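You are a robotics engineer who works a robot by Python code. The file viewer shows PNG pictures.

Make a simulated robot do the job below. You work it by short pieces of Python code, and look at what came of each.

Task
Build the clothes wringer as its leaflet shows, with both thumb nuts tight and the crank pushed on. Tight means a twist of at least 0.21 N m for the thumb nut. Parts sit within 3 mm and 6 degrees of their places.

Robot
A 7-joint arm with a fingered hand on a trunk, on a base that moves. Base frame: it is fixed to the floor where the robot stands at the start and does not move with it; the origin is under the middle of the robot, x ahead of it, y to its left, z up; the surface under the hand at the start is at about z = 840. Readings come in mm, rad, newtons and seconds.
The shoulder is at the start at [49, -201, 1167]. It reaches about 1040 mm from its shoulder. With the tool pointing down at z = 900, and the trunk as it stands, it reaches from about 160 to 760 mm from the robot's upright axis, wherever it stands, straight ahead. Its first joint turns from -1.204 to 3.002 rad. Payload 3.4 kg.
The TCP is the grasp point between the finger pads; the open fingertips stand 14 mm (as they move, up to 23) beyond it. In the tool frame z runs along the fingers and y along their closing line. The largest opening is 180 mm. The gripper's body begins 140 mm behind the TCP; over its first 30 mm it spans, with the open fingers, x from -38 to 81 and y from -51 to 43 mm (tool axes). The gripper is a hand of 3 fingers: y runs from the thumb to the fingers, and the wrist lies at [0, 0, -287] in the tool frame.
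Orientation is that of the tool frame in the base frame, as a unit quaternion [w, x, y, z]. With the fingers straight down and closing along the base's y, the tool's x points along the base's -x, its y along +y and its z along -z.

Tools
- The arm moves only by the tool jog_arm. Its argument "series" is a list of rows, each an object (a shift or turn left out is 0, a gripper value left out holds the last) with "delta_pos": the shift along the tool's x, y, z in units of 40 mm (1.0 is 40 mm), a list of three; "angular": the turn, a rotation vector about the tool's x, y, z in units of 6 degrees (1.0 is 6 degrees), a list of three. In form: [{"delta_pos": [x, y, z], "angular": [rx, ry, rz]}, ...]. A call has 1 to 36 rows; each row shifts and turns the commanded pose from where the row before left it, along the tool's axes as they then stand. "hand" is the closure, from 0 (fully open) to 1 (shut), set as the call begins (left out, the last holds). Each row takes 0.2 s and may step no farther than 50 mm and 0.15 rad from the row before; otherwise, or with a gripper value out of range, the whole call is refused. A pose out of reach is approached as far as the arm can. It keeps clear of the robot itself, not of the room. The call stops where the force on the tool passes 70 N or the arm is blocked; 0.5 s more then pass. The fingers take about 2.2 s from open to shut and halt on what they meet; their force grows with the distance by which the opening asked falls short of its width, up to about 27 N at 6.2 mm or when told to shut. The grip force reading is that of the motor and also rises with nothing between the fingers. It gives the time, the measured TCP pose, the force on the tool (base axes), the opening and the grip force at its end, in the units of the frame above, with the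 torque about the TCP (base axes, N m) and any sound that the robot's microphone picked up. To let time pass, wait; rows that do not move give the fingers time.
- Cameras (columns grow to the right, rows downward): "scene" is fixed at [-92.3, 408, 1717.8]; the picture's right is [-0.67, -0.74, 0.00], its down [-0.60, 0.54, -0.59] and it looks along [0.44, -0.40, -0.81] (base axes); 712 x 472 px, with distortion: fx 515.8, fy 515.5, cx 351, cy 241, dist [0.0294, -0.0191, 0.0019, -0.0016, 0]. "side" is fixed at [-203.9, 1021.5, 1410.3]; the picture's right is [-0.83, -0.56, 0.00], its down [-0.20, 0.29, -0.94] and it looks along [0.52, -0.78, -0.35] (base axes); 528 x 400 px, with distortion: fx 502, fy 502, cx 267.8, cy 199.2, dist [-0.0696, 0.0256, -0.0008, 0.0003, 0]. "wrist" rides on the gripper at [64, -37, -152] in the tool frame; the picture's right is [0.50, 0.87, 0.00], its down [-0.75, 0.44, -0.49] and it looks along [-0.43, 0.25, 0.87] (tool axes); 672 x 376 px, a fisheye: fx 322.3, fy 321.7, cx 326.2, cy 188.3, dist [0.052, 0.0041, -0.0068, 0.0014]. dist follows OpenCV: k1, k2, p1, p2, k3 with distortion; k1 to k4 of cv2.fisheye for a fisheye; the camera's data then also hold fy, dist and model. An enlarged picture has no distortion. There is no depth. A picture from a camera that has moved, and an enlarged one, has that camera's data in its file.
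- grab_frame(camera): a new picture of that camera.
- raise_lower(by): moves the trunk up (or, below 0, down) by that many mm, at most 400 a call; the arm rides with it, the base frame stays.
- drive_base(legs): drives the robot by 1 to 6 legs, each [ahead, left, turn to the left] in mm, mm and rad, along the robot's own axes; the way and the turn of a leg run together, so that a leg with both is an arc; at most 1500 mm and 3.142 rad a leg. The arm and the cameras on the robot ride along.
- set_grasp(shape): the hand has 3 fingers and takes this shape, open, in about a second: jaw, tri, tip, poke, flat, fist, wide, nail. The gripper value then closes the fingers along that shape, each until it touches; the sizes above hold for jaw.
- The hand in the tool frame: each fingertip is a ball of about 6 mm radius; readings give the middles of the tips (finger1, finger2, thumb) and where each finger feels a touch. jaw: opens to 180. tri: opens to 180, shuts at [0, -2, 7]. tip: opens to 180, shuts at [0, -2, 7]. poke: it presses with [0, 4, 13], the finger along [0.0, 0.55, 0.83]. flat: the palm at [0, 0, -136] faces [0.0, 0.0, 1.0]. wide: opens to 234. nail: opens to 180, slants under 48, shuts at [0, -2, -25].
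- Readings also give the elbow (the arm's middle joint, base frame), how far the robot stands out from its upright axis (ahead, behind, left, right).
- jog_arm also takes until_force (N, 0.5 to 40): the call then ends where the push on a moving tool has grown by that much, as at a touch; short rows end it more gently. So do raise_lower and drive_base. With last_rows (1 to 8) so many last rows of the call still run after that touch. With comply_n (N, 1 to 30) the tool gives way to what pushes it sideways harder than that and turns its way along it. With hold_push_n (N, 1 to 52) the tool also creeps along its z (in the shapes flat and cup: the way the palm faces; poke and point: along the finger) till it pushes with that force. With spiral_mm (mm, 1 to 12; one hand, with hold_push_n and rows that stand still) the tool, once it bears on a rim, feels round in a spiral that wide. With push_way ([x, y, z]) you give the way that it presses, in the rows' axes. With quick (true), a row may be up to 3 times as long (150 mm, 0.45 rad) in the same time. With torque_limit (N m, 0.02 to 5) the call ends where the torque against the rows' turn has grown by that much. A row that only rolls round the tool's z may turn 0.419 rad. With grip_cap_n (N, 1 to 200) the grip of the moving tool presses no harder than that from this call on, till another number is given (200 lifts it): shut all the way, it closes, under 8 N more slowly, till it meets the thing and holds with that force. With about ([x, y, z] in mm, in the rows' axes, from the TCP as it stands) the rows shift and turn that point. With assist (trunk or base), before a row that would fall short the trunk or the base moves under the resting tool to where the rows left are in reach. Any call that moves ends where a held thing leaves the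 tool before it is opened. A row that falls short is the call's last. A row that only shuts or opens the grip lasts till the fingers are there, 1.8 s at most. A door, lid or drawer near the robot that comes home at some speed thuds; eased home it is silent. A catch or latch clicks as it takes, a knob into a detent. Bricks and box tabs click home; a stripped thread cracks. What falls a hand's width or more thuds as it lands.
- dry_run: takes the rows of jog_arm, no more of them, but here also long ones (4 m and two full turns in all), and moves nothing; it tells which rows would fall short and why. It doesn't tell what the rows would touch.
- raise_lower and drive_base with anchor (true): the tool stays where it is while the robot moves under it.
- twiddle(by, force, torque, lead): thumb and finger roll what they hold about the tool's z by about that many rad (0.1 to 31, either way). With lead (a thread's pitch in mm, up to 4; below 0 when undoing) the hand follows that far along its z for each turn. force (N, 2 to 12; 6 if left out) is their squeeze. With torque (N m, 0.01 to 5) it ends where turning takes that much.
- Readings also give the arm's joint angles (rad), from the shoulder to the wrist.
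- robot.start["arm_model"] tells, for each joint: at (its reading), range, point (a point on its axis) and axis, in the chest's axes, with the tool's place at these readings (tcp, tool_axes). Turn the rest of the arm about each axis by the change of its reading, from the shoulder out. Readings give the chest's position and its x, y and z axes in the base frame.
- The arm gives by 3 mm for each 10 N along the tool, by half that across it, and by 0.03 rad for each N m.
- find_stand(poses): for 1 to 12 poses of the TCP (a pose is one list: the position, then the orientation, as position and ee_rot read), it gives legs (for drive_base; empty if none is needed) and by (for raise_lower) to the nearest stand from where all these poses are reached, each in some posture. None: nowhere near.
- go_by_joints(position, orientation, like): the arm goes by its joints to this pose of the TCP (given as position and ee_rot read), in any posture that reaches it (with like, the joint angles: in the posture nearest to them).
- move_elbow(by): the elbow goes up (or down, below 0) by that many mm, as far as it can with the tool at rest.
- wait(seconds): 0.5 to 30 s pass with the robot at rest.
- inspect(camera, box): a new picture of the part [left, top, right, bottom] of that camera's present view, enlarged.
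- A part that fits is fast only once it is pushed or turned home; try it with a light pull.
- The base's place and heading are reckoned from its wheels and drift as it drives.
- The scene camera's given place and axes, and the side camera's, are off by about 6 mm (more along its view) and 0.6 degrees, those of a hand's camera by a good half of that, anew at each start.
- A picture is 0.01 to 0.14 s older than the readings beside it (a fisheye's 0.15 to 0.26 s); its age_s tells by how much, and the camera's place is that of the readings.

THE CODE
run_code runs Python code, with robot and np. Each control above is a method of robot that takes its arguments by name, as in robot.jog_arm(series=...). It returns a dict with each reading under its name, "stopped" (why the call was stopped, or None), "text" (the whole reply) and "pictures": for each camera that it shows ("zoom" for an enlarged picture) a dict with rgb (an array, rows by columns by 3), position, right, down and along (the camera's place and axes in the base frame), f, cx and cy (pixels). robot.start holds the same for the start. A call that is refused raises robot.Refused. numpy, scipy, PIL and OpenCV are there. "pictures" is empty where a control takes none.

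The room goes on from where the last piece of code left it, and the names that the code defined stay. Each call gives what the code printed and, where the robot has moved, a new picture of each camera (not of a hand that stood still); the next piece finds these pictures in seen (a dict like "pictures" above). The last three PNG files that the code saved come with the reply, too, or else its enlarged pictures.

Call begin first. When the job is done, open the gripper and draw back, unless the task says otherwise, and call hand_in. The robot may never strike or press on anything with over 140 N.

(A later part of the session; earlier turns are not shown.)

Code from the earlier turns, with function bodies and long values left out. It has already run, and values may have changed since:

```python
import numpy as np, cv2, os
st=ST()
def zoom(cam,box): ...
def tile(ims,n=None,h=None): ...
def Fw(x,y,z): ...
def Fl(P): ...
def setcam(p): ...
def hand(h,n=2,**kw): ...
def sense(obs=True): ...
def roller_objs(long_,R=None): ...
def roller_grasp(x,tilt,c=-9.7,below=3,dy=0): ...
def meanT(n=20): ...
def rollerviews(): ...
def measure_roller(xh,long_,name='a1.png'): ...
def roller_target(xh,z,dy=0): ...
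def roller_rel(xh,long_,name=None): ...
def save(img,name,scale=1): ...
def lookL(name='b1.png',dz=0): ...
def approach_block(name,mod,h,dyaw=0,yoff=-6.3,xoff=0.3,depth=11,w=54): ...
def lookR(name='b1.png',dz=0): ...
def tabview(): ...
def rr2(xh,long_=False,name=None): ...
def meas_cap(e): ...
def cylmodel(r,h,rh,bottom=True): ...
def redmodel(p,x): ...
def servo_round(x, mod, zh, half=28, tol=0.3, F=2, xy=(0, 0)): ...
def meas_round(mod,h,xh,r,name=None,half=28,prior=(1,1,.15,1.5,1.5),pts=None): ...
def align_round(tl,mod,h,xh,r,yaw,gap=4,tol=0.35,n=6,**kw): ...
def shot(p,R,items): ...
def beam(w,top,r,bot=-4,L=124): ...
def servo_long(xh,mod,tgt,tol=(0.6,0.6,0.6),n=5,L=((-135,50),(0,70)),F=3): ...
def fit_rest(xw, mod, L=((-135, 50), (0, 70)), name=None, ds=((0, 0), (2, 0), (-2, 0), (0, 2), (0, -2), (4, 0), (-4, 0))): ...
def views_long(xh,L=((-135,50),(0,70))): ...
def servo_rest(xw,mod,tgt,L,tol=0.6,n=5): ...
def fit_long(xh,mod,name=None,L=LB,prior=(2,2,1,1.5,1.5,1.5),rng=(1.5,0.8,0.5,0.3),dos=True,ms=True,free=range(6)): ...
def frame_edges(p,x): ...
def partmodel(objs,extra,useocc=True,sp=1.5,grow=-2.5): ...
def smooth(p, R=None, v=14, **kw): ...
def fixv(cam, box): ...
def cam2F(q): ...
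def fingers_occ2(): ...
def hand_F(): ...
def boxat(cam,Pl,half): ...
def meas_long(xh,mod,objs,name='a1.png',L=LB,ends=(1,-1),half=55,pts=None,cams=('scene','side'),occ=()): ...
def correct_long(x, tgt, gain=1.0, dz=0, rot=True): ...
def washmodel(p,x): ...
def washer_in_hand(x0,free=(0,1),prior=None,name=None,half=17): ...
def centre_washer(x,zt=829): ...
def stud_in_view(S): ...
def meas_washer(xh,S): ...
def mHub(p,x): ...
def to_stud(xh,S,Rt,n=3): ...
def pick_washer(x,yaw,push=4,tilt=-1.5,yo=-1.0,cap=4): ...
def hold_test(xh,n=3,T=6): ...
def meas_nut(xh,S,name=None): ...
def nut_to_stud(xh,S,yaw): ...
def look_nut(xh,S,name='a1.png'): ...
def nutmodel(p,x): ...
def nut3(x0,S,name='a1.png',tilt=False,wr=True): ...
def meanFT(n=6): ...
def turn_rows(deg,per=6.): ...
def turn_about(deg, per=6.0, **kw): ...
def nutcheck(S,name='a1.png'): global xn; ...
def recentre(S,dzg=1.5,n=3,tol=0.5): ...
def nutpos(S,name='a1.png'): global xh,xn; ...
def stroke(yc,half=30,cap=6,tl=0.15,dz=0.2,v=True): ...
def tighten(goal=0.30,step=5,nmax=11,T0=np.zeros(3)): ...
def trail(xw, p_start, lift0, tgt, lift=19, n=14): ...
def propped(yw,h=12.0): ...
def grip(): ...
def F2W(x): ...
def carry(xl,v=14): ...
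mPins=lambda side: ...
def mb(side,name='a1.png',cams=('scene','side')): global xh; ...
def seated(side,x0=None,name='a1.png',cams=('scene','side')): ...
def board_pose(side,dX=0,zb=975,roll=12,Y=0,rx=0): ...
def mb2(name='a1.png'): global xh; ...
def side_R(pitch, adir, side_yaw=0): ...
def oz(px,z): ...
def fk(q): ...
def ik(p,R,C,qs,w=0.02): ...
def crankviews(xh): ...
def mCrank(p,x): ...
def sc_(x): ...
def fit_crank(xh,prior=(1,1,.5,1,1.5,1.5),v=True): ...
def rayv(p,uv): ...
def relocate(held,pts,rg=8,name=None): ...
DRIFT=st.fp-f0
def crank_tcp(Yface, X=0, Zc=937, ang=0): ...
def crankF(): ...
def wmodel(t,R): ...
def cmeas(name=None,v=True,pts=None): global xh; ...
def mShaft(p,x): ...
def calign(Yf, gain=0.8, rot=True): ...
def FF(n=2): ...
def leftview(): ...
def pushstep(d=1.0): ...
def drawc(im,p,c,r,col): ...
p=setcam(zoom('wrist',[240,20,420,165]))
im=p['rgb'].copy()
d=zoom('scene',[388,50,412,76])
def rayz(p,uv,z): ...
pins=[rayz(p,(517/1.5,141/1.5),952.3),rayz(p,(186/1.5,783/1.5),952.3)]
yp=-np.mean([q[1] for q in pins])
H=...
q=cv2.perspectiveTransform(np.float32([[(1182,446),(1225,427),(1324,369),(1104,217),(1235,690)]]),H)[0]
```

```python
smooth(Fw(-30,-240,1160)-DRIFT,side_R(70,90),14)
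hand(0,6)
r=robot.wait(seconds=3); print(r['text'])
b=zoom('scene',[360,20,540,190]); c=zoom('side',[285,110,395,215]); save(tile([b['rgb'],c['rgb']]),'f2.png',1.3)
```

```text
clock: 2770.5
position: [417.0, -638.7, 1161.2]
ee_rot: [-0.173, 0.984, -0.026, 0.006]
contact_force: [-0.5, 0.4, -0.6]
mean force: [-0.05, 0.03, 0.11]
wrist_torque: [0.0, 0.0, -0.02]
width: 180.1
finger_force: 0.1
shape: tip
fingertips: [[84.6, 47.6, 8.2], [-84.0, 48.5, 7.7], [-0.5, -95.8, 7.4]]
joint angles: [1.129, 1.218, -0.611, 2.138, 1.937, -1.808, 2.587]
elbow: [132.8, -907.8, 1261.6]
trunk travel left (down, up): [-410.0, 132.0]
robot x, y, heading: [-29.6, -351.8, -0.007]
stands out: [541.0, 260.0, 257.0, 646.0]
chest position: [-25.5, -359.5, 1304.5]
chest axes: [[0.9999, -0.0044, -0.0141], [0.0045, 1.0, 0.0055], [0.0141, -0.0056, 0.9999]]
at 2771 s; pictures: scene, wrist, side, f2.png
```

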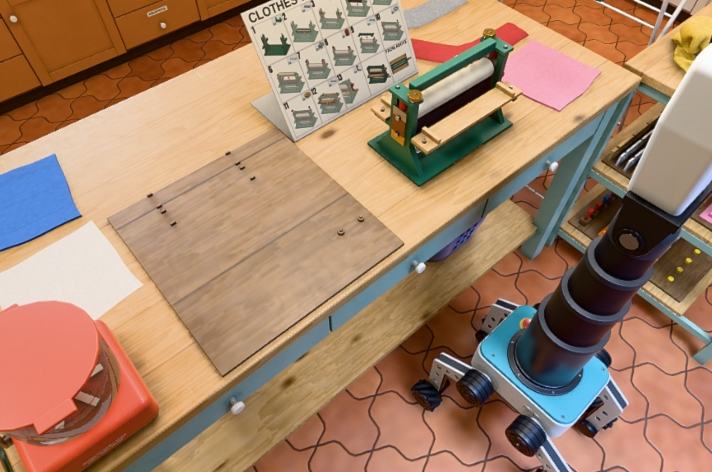

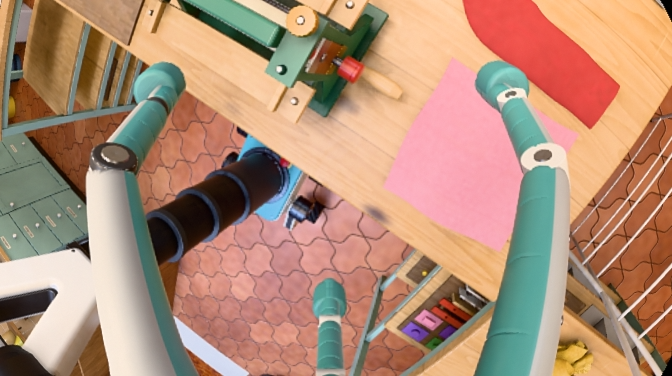

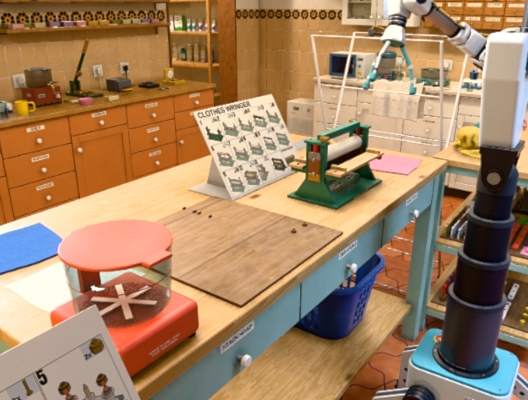

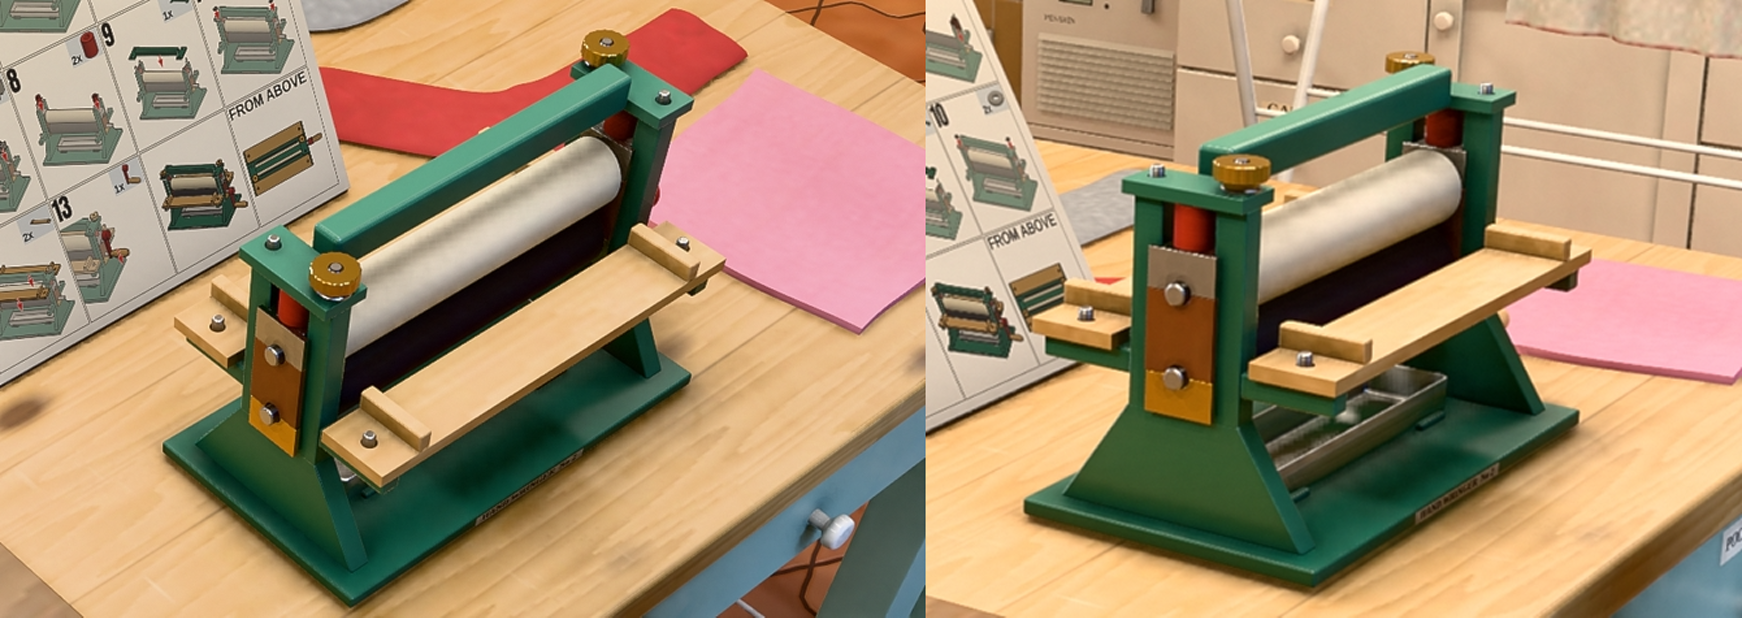

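Request:
hand_in()

```text
Handed in.
```

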